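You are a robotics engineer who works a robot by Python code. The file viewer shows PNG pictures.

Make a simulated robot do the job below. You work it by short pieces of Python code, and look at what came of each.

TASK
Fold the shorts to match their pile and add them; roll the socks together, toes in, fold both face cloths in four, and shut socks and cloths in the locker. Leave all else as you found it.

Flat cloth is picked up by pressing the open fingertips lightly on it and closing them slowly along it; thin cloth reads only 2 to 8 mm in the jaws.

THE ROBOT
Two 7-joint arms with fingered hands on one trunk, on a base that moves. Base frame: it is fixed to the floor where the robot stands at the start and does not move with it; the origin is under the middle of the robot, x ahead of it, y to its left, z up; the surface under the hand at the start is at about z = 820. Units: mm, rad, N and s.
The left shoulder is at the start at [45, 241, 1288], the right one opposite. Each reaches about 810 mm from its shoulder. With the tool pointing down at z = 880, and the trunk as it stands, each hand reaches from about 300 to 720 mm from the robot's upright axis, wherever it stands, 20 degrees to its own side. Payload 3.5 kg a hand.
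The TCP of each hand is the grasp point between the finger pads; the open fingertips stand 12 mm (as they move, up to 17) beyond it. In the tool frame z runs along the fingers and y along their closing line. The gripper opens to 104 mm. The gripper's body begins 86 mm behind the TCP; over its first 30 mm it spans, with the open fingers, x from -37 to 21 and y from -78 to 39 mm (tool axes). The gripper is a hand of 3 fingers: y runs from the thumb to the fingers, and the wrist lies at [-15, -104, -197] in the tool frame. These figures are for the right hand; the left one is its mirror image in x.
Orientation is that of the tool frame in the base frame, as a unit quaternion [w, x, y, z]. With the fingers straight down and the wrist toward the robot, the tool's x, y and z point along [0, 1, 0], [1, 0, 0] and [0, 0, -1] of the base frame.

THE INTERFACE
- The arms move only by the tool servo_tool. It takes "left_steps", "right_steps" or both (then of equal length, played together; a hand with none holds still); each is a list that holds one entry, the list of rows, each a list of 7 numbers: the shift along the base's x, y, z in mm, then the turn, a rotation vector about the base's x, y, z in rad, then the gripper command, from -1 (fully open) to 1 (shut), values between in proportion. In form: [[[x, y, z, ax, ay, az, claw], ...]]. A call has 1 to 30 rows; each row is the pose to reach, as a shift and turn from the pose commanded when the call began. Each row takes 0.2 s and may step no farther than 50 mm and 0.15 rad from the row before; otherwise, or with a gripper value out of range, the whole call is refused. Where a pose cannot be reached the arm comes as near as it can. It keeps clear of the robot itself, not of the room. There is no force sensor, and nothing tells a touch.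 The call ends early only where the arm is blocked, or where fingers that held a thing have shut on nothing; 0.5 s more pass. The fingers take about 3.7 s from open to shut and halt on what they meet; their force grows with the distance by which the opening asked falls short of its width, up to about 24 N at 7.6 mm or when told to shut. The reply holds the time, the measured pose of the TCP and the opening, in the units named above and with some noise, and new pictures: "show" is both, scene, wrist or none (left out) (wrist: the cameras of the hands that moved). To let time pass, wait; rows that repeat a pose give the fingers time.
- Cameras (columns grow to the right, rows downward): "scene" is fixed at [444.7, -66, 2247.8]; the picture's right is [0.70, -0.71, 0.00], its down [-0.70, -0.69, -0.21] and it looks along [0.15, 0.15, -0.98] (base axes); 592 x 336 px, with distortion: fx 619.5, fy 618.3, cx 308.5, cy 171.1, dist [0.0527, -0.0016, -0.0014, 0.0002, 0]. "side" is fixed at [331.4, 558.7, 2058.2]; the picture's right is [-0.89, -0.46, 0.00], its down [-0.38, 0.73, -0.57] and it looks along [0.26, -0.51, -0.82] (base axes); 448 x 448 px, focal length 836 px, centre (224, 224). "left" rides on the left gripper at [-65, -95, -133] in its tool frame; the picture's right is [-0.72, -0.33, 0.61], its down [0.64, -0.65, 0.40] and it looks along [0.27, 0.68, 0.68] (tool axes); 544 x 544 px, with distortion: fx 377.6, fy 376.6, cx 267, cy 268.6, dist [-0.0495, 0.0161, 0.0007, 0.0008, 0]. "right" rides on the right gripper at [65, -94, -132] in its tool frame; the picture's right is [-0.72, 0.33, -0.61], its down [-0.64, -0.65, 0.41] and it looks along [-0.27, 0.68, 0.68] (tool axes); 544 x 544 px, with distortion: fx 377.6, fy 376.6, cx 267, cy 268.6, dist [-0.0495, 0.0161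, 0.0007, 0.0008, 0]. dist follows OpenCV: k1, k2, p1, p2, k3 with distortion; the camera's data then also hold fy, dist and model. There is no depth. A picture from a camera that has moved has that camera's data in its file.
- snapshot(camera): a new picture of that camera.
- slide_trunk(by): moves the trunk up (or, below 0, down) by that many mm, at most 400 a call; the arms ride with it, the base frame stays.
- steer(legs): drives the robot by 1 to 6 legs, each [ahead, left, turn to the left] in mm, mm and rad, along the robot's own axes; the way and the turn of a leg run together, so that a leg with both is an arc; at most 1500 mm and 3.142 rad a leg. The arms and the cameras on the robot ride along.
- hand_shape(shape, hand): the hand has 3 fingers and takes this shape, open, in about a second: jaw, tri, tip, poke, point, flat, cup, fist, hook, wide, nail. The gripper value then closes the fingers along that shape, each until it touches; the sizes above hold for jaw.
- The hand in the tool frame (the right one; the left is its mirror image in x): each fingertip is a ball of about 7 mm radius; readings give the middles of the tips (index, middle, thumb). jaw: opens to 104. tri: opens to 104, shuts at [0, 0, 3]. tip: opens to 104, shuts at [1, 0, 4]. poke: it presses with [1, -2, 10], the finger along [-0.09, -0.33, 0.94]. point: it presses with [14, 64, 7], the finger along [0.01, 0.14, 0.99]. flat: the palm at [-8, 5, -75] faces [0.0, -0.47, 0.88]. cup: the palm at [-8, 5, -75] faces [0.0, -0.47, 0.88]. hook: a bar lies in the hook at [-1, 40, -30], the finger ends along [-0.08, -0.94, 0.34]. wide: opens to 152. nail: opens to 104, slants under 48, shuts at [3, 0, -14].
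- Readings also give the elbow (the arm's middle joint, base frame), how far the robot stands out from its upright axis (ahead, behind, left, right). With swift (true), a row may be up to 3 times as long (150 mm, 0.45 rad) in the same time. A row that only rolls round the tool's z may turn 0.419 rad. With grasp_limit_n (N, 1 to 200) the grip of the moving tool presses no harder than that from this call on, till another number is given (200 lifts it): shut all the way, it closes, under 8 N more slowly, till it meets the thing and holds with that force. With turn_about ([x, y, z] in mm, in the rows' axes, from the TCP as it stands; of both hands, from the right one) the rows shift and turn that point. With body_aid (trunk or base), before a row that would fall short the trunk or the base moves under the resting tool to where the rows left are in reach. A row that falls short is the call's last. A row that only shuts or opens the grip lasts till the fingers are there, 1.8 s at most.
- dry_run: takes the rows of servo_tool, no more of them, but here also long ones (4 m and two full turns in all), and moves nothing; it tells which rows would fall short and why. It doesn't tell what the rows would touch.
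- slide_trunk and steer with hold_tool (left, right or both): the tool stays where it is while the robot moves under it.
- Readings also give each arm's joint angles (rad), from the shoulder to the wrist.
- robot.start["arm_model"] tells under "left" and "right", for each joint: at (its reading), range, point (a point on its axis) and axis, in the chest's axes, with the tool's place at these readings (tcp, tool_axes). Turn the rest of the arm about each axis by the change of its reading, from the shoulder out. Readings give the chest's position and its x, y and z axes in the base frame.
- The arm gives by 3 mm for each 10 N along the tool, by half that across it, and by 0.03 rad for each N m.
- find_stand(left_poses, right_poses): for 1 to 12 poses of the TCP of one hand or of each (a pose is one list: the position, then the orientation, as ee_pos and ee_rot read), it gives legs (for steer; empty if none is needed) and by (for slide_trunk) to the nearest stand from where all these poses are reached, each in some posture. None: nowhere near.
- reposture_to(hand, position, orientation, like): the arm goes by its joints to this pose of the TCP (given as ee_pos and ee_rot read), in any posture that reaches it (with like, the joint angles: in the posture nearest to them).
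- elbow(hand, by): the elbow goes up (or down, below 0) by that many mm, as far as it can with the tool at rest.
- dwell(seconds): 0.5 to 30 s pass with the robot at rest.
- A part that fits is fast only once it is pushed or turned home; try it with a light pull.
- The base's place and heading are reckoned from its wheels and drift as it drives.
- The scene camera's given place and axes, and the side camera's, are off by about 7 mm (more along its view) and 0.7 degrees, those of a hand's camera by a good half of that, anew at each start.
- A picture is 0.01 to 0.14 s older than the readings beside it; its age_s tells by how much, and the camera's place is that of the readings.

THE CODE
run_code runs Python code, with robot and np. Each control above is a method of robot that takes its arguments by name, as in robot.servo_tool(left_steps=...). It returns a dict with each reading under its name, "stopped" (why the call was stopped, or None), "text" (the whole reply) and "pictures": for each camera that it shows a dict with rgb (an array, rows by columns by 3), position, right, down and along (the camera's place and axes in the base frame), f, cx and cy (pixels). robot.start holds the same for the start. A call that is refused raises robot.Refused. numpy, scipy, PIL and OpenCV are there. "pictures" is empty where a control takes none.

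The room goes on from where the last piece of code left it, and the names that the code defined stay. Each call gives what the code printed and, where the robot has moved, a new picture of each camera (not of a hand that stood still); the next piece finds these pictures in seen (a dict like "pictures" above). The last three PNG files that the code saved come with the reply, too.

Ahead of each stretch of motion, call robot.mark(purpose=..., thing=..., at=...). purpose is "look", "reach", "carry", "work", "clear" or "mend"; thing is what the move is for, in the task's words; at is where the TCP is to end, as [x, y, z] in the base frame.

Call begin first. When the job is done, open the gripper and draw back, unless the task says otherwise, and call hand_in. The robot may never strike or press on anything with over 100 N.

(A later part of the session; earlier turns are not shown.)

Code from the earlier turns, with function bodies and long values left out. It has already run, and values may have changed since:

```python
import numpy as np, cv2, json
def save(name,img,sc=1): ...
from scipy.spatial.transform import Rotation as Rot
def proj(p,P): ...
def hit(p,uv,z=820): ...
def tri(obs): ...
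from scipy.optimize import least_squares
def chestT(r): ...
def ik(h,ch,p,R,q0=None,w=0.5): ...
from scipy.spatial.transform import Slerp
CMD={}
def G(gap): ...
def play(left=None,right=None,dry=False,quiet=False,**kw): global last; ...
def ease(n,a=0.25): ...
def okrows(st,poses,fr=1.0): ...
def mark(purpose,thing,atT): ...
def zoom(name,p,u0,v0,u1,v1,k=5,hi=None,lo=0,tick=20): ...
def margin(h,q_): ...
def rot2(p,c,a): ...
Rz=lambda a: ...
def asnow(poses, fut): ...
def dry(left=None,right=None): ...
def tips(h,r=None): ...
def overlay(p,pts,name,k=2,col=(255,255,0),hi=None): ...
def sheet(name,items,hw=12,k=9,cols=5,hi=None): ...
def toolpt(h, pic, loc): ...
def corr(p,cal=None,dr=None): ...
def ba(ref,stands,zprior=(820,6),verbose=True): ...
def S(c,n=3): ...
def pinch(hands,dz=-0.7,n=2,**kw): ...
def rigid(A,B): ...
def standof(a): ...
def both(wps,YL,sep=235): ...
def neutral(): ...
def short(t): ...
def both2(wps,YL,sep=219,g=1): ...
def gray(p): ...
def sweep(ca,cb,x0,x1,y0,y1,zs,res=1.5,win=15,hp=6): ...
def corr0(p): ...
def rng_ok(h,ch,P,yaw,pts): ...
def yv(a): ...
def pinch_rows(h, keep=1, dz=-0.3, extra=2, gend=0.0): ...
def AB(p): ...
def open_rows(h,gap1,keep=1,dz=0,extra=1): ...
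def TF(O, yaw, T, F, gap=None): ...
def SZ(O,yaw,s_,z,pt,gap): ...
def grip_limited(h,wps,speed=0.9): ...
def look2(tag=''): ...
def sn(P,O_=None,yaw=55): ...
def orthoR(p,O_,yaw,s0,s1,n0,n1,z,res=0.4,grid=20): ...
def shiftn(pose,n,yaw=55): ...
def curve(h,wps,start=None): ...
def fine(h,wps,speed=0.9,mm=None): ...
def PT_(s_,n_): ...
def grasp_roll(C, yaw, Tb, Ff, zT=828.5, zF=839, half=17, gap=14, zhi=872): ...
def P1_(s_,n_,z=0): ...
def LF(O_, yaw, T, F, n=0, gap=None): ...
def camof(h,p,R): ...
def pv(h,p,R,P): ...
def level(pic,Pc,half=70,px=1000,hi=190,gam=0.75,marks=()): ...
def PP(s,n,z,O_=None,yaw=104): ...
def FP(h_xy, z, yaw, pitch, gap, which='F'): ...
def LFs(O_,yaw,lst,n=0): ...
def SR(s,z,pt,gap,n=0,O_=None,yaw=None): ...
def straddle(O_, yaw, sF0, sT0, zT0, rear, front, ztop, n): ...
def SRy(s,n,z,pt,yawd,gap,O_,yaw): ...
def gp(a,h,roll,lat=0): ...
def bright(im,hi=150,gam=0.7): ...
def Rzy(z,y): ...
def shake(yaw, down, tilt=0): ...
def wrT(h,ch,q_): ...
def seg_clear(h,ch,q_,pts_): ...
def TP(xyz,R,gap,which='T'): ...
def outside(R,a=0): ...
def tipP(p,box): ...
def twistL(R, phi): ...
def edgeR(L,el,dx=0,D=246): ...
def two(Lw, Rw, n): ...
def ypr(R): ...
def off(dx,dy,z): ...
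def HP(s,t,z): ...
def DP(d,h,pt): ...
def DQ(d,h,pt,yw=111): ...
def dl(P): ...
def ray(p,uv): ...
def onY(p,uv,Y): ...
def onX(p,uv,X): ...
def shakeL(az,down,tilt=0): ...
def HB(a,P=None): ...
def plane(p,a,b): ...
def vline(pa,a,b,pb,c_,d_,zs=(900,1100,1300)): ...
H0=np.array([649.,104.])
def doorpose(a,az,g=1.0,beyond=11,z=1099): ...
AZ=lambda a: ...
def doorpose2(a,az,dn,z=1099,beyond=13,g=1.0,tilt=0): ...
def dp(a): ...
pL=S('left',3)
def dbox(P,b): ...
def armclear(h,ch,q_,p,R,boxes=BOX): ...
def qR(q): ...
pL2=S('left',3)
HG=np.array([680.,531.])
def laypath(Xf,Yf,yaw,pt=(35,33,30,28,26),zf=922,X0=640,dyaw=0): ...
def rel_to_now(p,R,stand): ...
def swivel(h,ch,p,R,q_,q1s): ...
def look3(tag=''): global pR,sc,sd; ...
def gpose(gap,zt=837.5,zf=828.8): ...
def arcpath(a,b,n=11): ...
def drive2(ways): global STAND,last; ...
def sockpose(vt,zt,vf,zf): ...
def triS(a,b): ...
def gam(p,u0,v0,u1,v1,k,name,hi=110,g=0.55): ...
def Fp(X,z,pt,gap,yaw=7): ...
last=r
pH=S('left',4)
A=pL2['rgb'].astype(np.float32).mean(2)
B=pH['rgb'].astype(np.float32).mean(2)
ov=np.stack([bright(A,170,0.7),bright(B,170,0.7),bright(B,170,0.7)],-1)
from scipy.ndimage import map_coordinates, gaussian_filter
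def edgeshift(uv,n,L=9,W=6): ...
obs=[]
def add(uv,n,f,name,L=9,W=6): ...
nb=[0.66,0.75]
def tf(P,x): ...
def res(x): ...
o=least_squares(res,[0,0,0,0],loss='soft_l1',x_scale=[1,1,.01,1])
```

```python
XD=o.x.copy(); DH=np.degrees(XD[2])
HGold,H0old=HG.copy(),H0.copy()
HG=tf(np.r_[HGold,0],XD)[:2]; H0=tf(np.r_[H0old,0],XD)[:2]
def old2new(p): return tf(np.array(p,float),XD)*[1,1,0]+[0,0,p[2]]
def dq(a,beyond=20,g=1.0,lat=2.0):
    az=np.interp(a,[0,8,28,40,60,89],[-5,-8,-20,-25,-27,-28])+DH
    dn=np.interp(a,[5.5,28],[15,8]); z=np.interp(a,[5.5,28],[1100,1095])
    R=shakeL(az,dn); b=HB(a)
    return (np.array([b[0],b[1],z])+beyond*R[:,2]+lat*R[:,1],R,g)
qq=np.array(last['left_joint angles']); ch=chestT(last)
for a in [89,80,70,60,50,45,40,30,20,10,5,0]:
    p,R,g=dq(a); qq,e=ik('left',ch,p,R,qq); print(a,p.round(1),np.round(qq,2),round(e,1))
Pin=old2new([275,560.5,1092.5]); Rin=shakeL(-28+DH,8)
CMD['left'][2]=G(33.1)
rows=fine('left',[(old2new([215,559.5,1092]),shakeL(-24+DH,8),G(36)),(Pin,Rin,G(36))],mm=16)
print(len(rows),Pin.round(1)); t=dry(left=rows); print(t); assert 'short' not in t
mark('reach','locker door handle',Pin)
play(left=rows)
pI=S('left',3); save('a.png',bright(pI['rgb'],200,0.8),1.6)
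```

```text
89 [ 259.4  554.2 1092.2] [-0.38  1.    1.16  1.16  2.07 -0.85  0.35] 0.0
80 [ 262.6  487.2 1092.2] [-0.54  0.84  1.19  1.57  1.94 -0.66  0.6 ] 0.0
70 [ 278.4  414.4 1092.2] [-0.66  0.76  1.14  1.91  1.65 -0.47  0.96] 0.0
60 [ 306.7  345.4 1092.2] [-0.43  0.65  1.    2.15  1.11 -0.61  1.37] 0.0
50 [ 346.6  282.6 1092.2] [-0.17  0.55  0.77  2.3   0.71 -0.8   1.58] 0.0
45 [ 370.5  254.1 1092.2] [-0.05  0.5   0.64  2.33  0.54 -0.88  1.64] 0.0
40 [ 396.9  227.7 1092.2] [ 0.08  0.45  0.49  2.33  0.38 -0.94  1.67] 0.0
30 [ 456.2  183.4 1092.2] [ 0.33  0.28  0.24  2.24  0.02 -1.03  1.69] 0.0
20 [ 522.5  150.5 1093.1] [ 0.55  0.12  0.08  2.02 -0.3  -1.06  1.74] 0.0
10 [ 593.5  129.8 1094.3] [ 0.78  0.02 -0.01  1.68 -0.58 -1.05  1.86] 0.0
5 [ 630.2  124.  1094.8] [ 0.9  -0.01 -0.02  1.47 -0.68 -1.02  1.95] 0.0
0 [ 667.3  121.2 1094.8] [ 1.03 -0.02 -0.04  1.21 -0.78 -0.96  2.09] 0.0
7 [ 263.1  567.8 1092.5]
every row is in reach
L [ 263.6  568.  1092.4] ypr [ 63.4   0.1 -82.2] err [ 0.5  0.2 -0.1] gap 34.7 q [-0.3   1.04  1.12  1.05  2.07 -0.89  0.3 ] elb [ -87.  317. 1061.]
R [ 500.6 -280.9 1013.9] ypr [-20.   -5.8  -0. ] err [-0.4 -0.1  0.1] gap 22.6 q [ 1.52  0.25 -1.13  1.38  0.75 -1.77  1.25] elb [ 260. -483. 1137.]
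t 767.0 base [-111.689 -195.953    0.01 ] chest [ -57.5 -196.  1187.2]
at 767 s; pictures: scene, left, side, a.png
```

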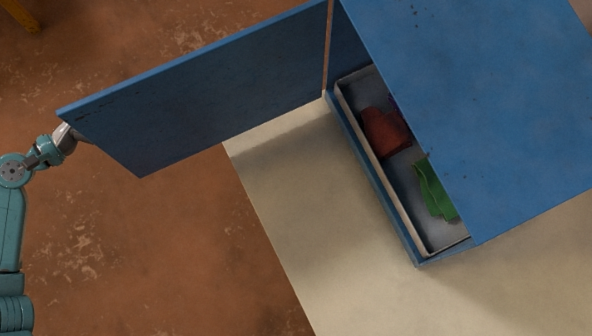

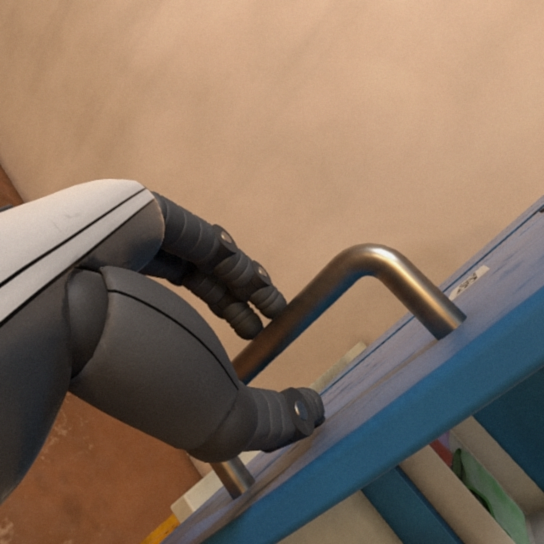

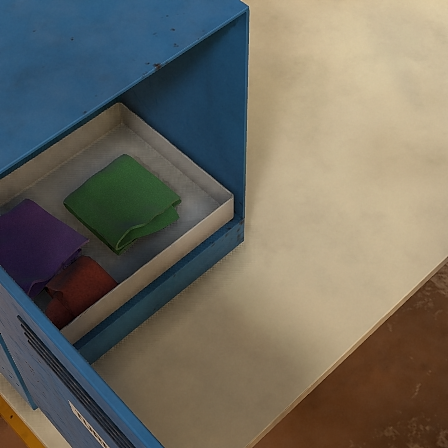

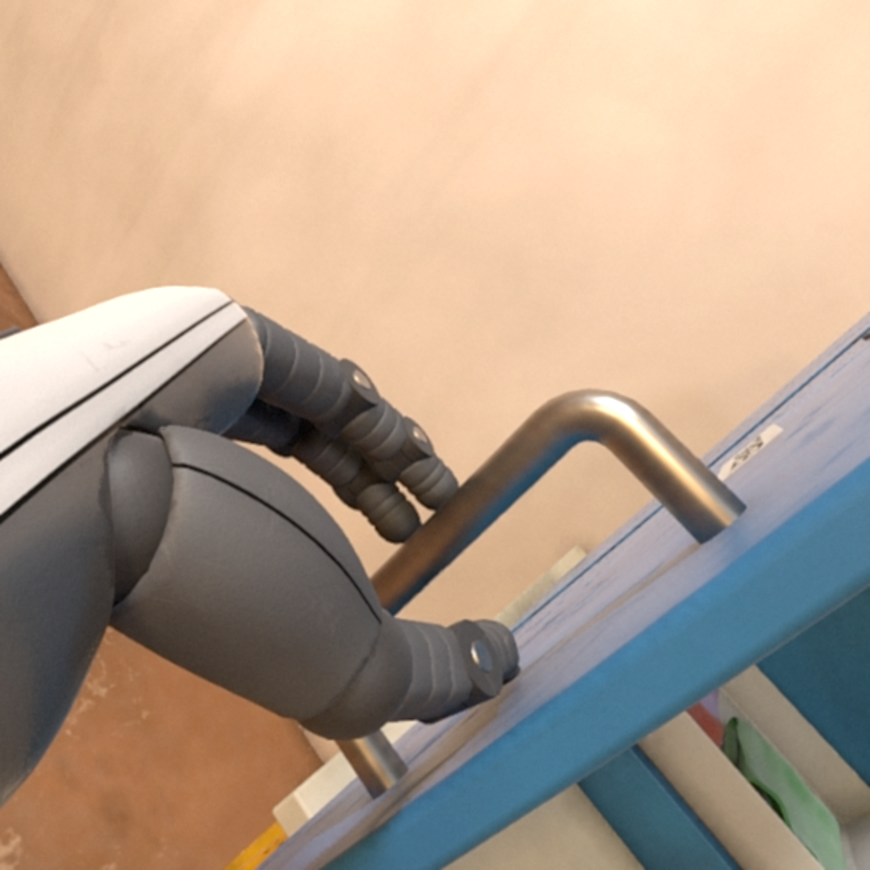

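```python
X_,e_=tri([(pH,(415,263)),(pI,(369,259))]); print('bar top corner',X_.round(1),e_)
p0,R0,_=CMD['left']; p1,R1,_=dq(89)
close=[(p0+(p1-p0)*s,R1,G(36)+(1-G(36))*s) for s in np.linspace(0,1,8)[1:]]
A_=89+(6-89)*ease(27,0.25)
arc=[dq(a) for a in A_]
assert okrows(CMD['left'],close+arc,0.95)
print('max step',np.linalg.norm(np.diff([x[0] for x in arc],axis=0),axis=1).max())
t=dry(left=[close[-1]]+arc); print(t); assert 'short' not in t
mark('reach','locker door handle',p1)
play(left=close,quiet=True); print('gap',last['left_finger_gap'])
mark('work','locker door',arc[-1][0])
play(left=arc)
pJ=S('left',3); save('a.png',bright(pJ['rgb'],200,0.8),1.6)
```

```text
bar top corner [ 245.8  561.4 1152.3] [0.4, 0.4]
max step 28.22441954371778
every row is in reach
gap 0.4
L [ 623.6  124.1 1094.1] ypr [ 84.3   0.5 -75.2] err [ 0.8 -0.9 -0.7] gap 0.0 q [ 0.91  0.21 -0.28  1.5  -0.54 -1.16  2.16] elb [185. 102. 990.]
R [ 500.8 -281.  1013.8] ypr [-20.   -5.8  -0. ] err [-0.2 -0.3  0. ] gap 22.6 q [ 1.52  0.25 -1.13  1.38  0.75 -1.77  1.25] elb [ 260. -483. 1137.]
t 775.0 base [-111.689 -195.953    0.01 ] chest [ -57.3 -196.3 1187.4]
at 775 s; pictures: scene, left, side, a.png
```

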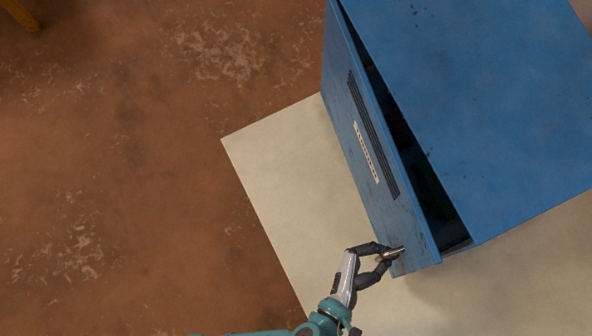

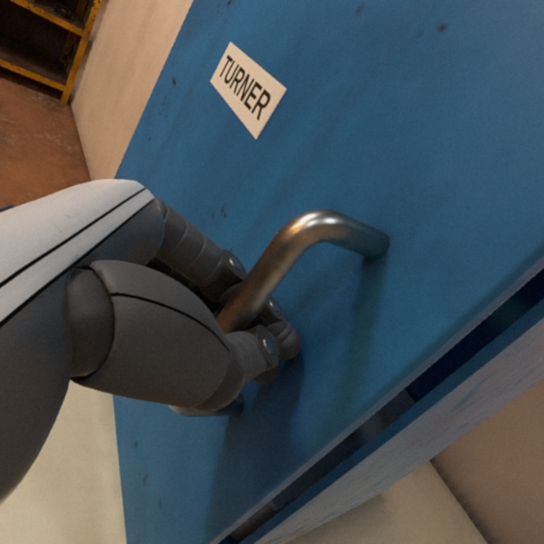

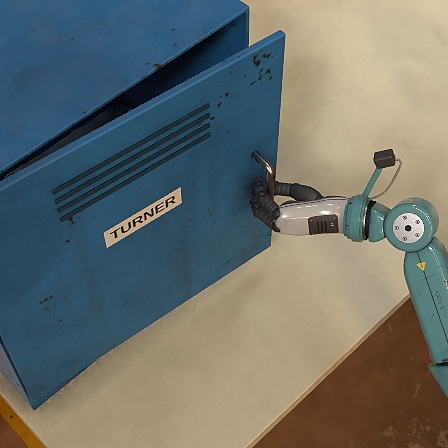

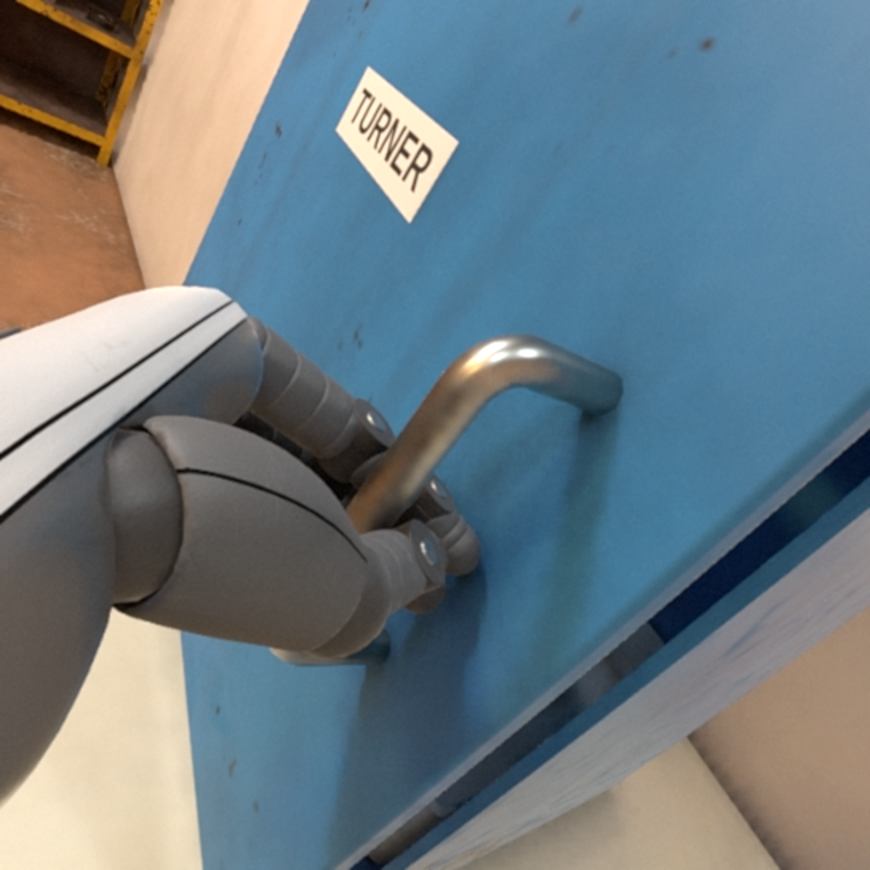

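```python
sc=S('scene',6); sd=S('side',6)
s0=dict(sc); s0['rgb']=robot.start['pictures']['scene']['rgb']
d0=dict(sd); d0['rgb']=robot.start['pictures']['side']['rgb'] if 'side' in robot.start['pictures'] else None
zoom('a.png',sc,370,200,500,300,k=7,hi=200,tick=10)
zoom('b.png',s0,370,200,500,300,k=7,hi=200,tick=10)
if d0['rgb'] is not None:
    I=np.concatenate([sd['rgb'][0:110,190:310],d0['rgb'][0:110,190:310]],1); save('c.png',bright(I,220,0.8),5)
```

```text
at 775 s; pictures: a.png, b.png, c.png
```

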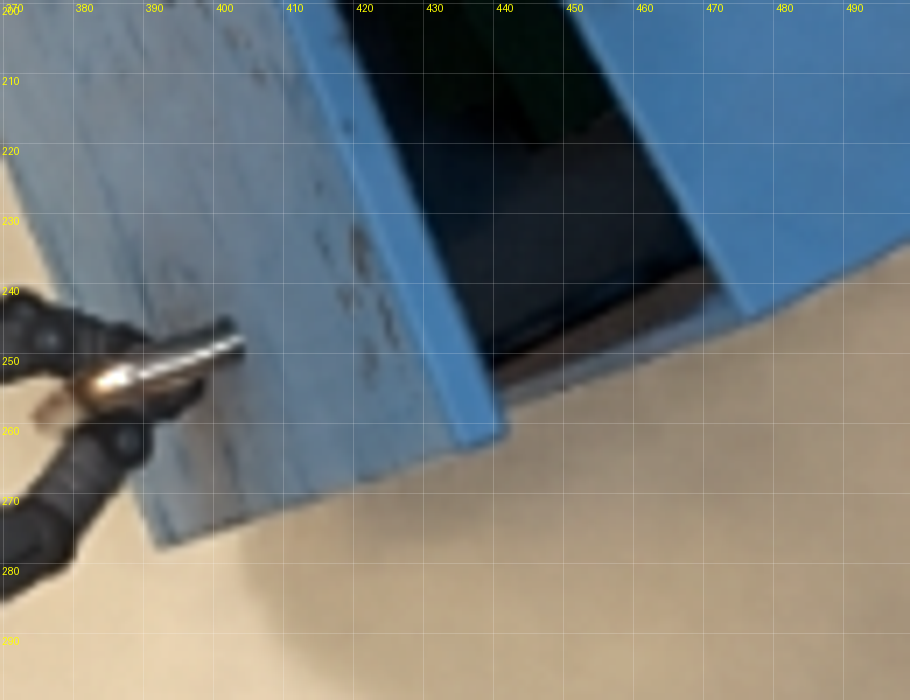

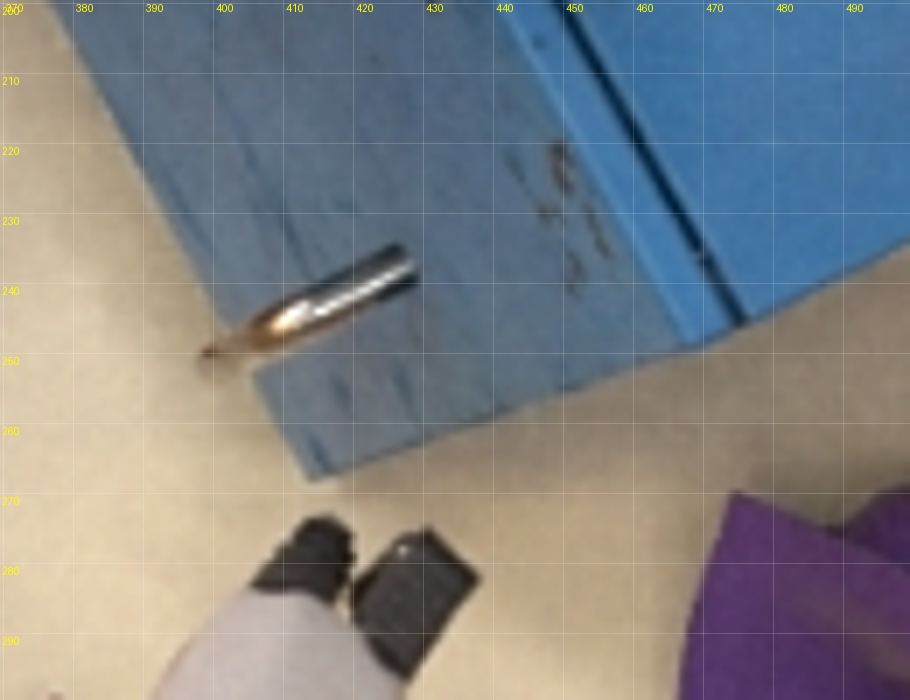

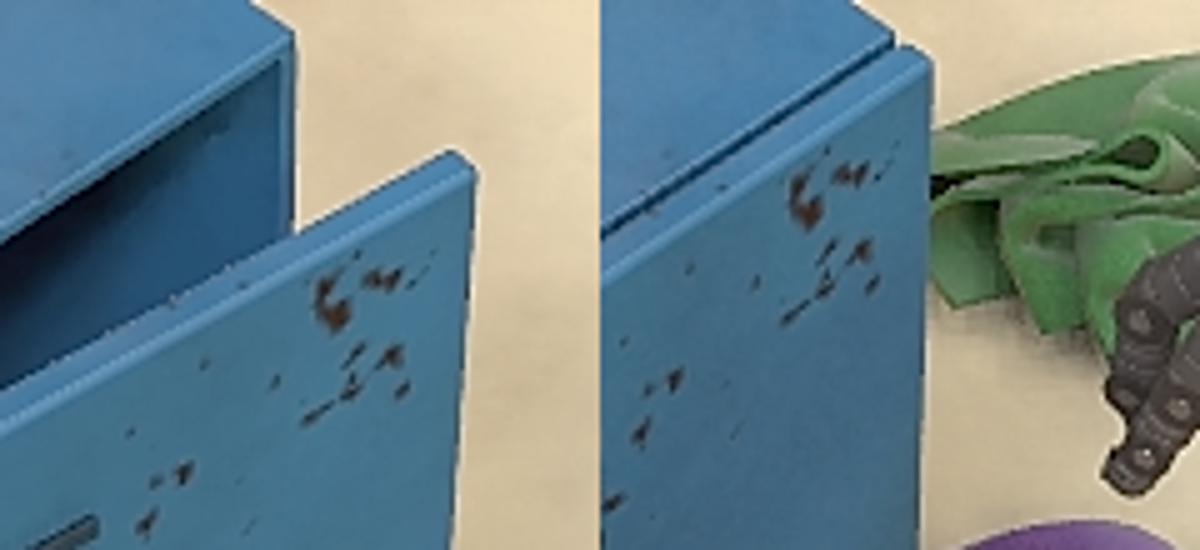

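```python
a1=hit(sc,(435,263.7),1345); a0=hit(sc,(467,249.7),1345); print(a1.round(1),a0.round(1),(a0-a1).round(1),np.linalg.norm(a0-a1))
b1=hit(sc,(404.3,249),1154); b0=hit(sc,(428.8,237.5),1154); print(b1.round(1),b0.round(1),(b0-b1).round(1),np.linalg.norm(b0-b1))
c1=hit(sc,(392,278),880); c0=hit(sc,(413.7,268.5),880); print((c0-c1).round(1))
print(np.round(CMD['left'][0],1), np.round(dq(0)[0],1))
print(tips('left').round(1))
```

```text
[ 630.5   56.6 1345. ] [ 681.6   54.1 1345. ] [51.  -2.5  0. ] 51.09698917352958
[ 634.5   96.6 1154. ] [ 682.7   95.6 1154. ] [48.2 -1.   0. ] 48.18482290232869
[52.  -2.5  0. ]
[ 622.8  124.9 1094.8] [ 667.3  121.2 1094.8]
[[ 627.   126.1 1098.3]
 [ 623.4  124.2 1082.8]
 [ 622.3  130.5 1093.2]]
at 775 s; pictures: none, as the robot has not moved
```

```python
pS=np.array([673.3,121.6,1094.8]); RS=dq(0)[1]
p0,R0,_=CMD['left']
fr=[0.14,0.31,0.48,0.63,0.75,0.84,0.91,0.96,1.0]
sl=Slerp([0,1],Rot.from_matrix([R0,RS]))
rows=[(p0+(pS-p0)*s,sl(s).as_matrix(),1.0) for s in fr]
t=dry(left=rows); print(t); assert 'short' not in t
mark('work','locker door',pS)
play(left=rows)
sc=S('scene',8); sd=S('side',8); pK=S('left',3)
I=np.concatenate([sc['rgb'][200:280,420:500],s0['rgb'][200:280,420:500]],1); save('a.png',bright(I,200,0.9),8)
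I=np.concatenate([sd['rgb'][0:110,190:310],d0['rgb'][0:110,190:310]],1); save('b.png',bright(I,220,0.8),5)
save('c.png',bright(pK['rgb'],200,0.8),1.6)
```

```text
every row is in reach
L [ 672.4  119.9 1095.6] ypr [ 86.5   0.4 -75.2] err [-0.9 -1.7  0.8] gap 0.0 q [ 1.1   0.21 -0.43  1.17 -0.55 -1.1   2.35] elb [ 218.   98. 1035.]
R [ 500.  -281.3 1014.3] ypr [-20.   -5.8  -0. ] err [-1.  -0.6  0.5] gap 22.6 q [ 1.52  0.25 -1.13  1.38  0.75 -1.77  1.25] elb [ 260. -483. 1137.]
t 777.1 base [-111.783 -195.986    0.01 ] chest [ -58.2 -196.6 1187.1]
at 777 s; pictures: scene, left, side, a.png, b.png, c.png
```

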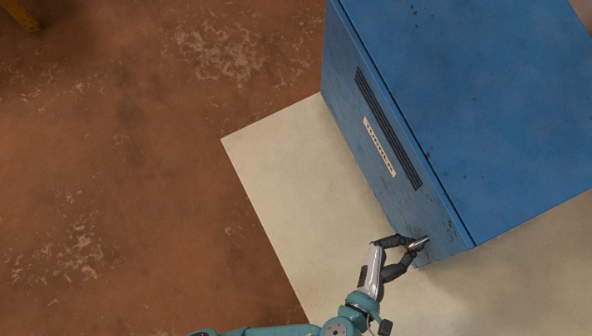

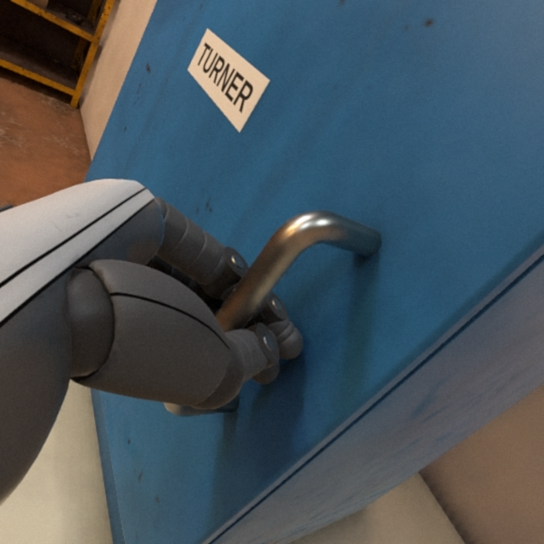

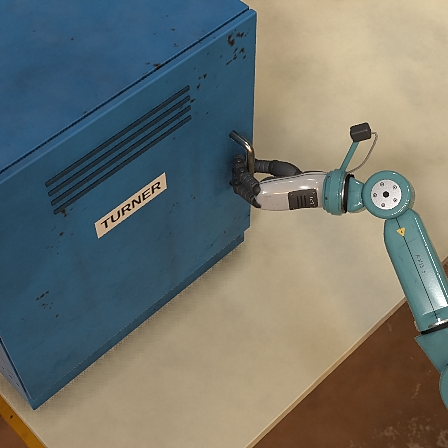

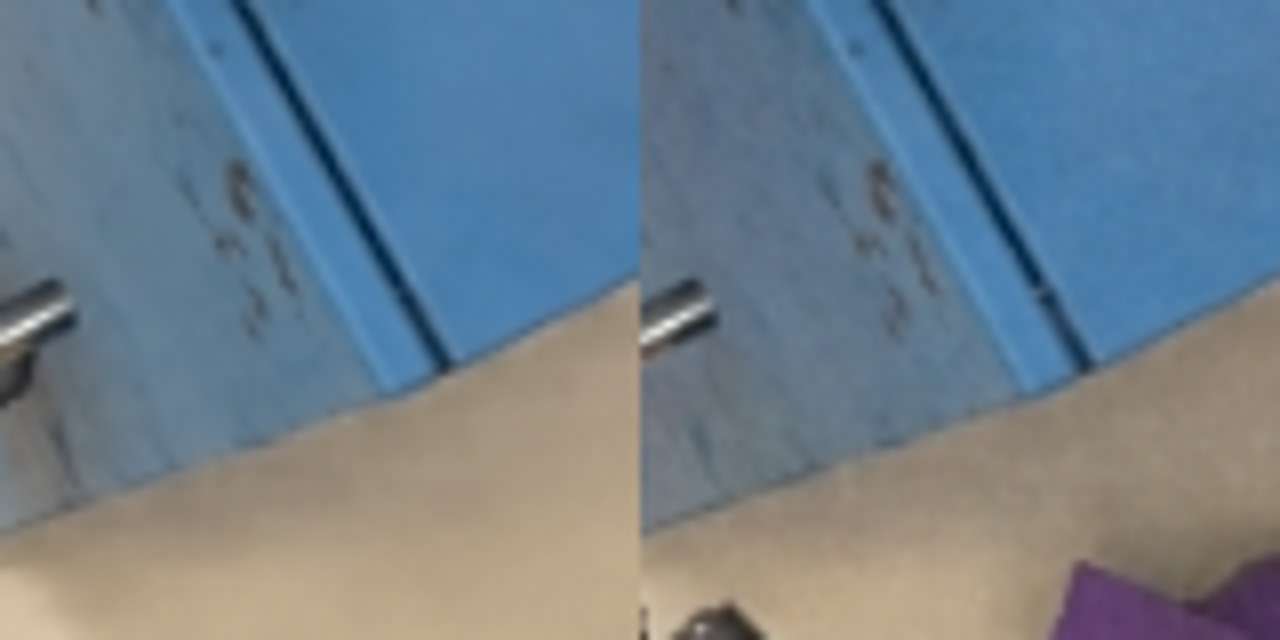

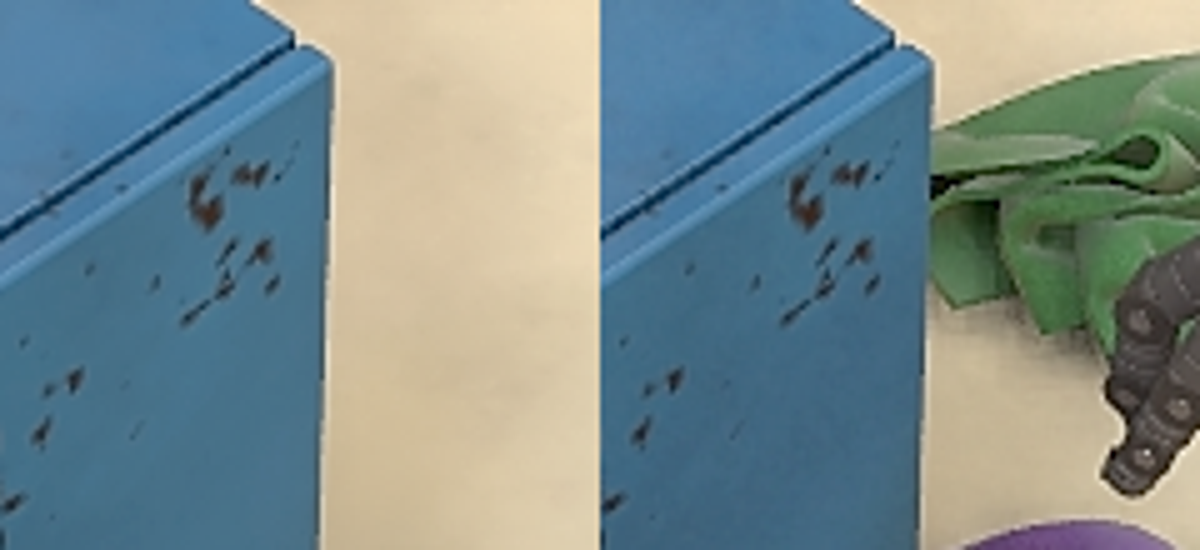

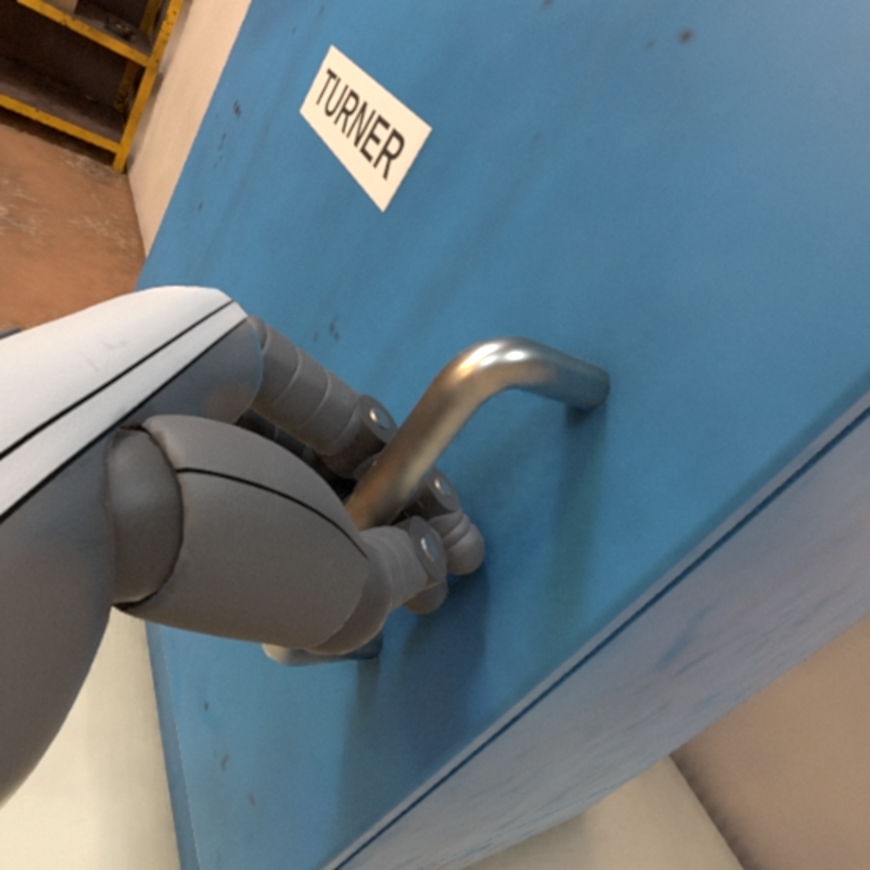

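```python
p0,R0,_=CMD['left']; bk=np.array([-1,0.04,0.])
rowsL=[(p0+bk*d,R0,g) for d,g in zip([3,5,6.5,8,9,10,11,13],np.linspace(1,G(44),8))]
pE=np.array([545,130,1100.])
st=[rowsL[-1][0],R0,G(44)]
for s in ease(11,0.25):
    p=st[0]+(pE-st[0])*s; rowsL.append((p,R0,None))
n0=8
rowsL=[(p,R,(g if g is not None else G(44)+(-1-G(44))*(i-n0+1)/11)) for i,(p,R,g) in enumerate(rowsL)]
pr,Rr_,gr=CMD['right']
rowsR=[(pr,Rr_,gr+(-1-gr)*min(1,(i+1)/16)) for i in range(len(rowsL))]
t=dry(left=rowsL,right=rowsR); print(t); assert 'short' not in t
mark('clear','locker door',pE)
play(left=rowsL,right=rowsR)
sc=S('scene',8); sd=S('side',8); pK=S('left',3); pR_=S('right',3)
I=np.concatenate([sc['rgb'][200:280,420:500],s0['rgb'][200:280,420:500]],1); save('a.png',bright(I,200,0.9),8)
I=np.concatenate([sd['rgb'][0:110,190:310],d0['rgb'][0:110,190:310]],1); save('b.png',bright(I,220,0.8),5)
```

```text
every row is in reach
L [ 545.3  130.6 1099.9] ypr [ 86.2   0.2 -75. ] err [ 0.3  0.6 -0.1] gap 102.2 q [ 0.76  0.37 -0.36  1.88 -0.47 -1.42  2.19] elb [146. 148. 970.]
R [ 500.7 -280.8 1013.8] ypr [-20.   -5.8  -0. ] err [-0.3 -0.1  0. ] gap 103.7 q [ 1.51  0.25 -1.13  1.38  0.75 -1.77  1.25] elb [ 260. -483. 1138.]
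t 782.1 base [-111.689 -195.953    0.01 ] chest [ -57.7 -196.  1188.1]
at 782 s; pictures: scene, right, left, side, a.png, b.png
```

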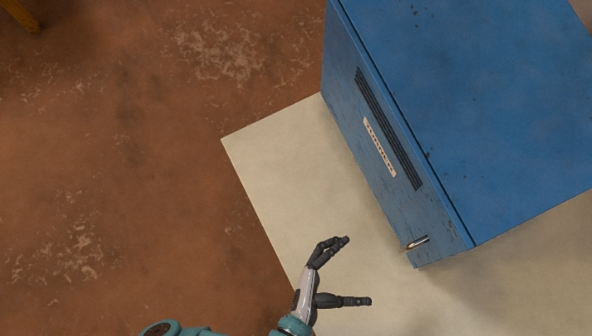

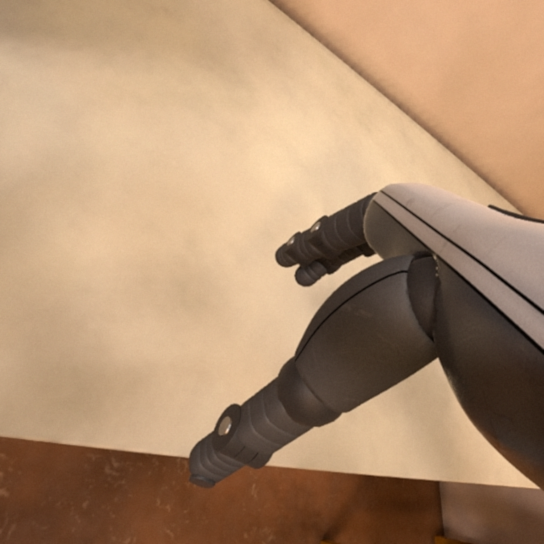

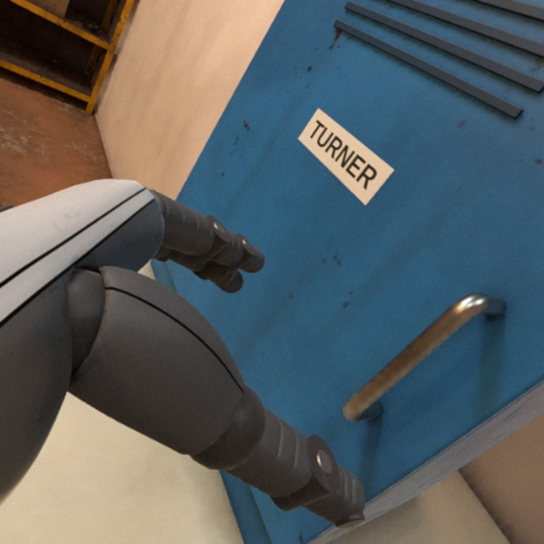

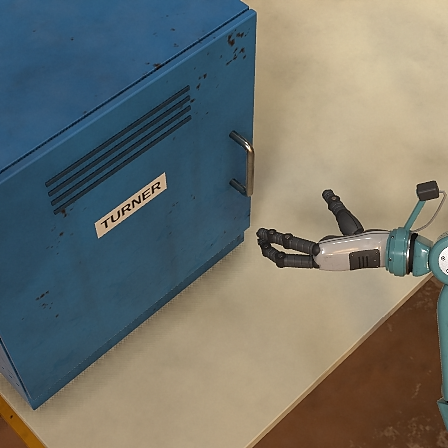

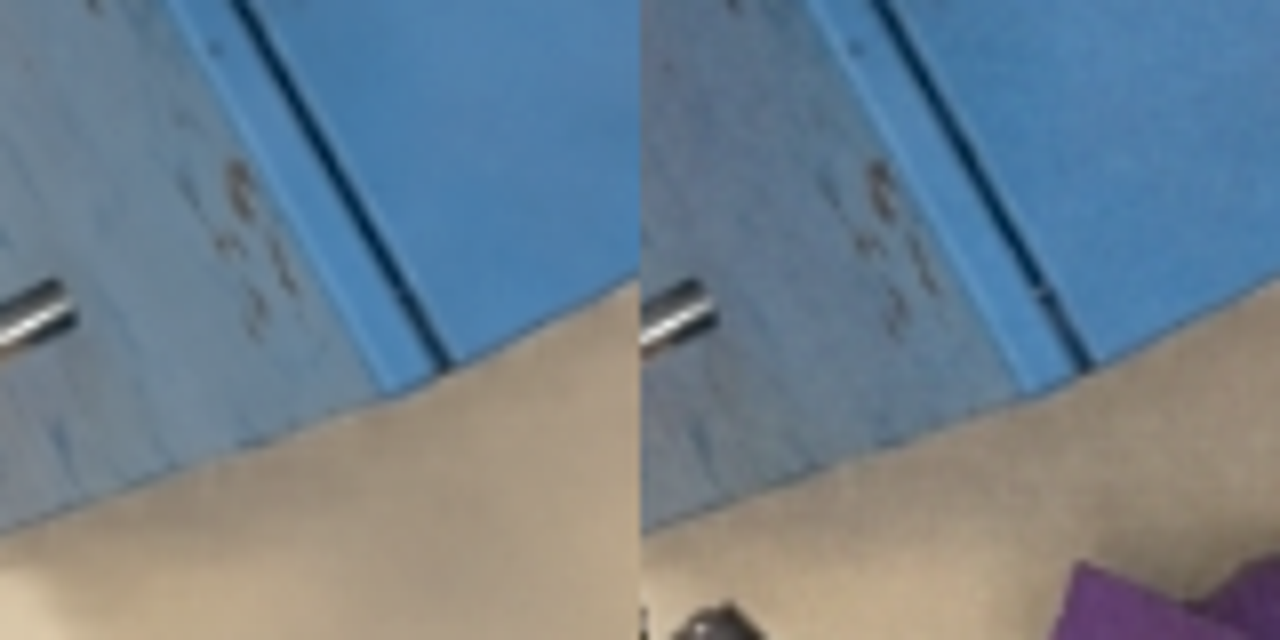

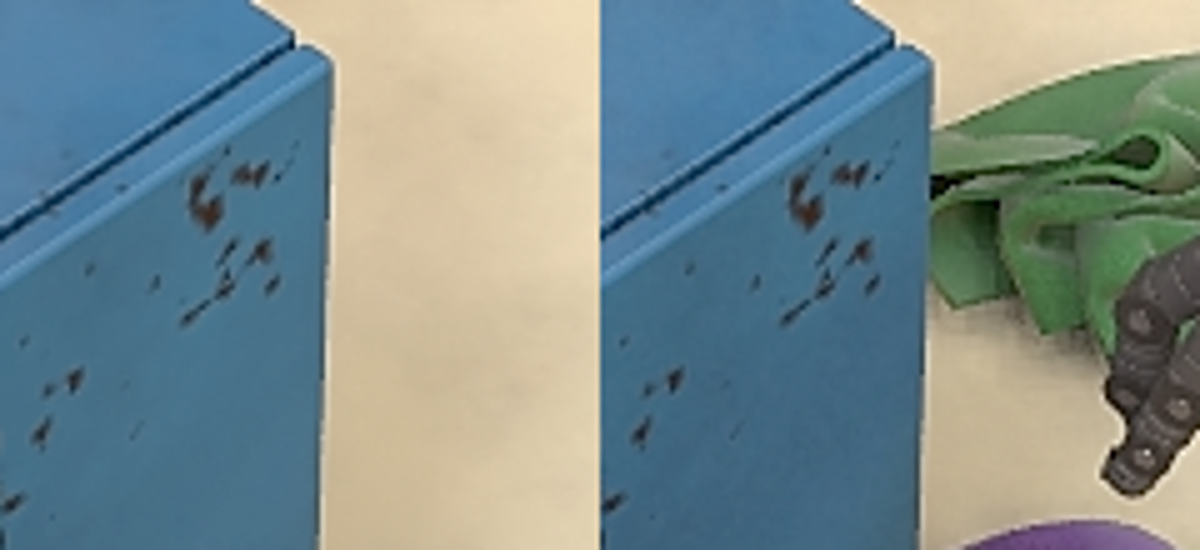

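Request:
hand_in()

```text
Handed in.
```

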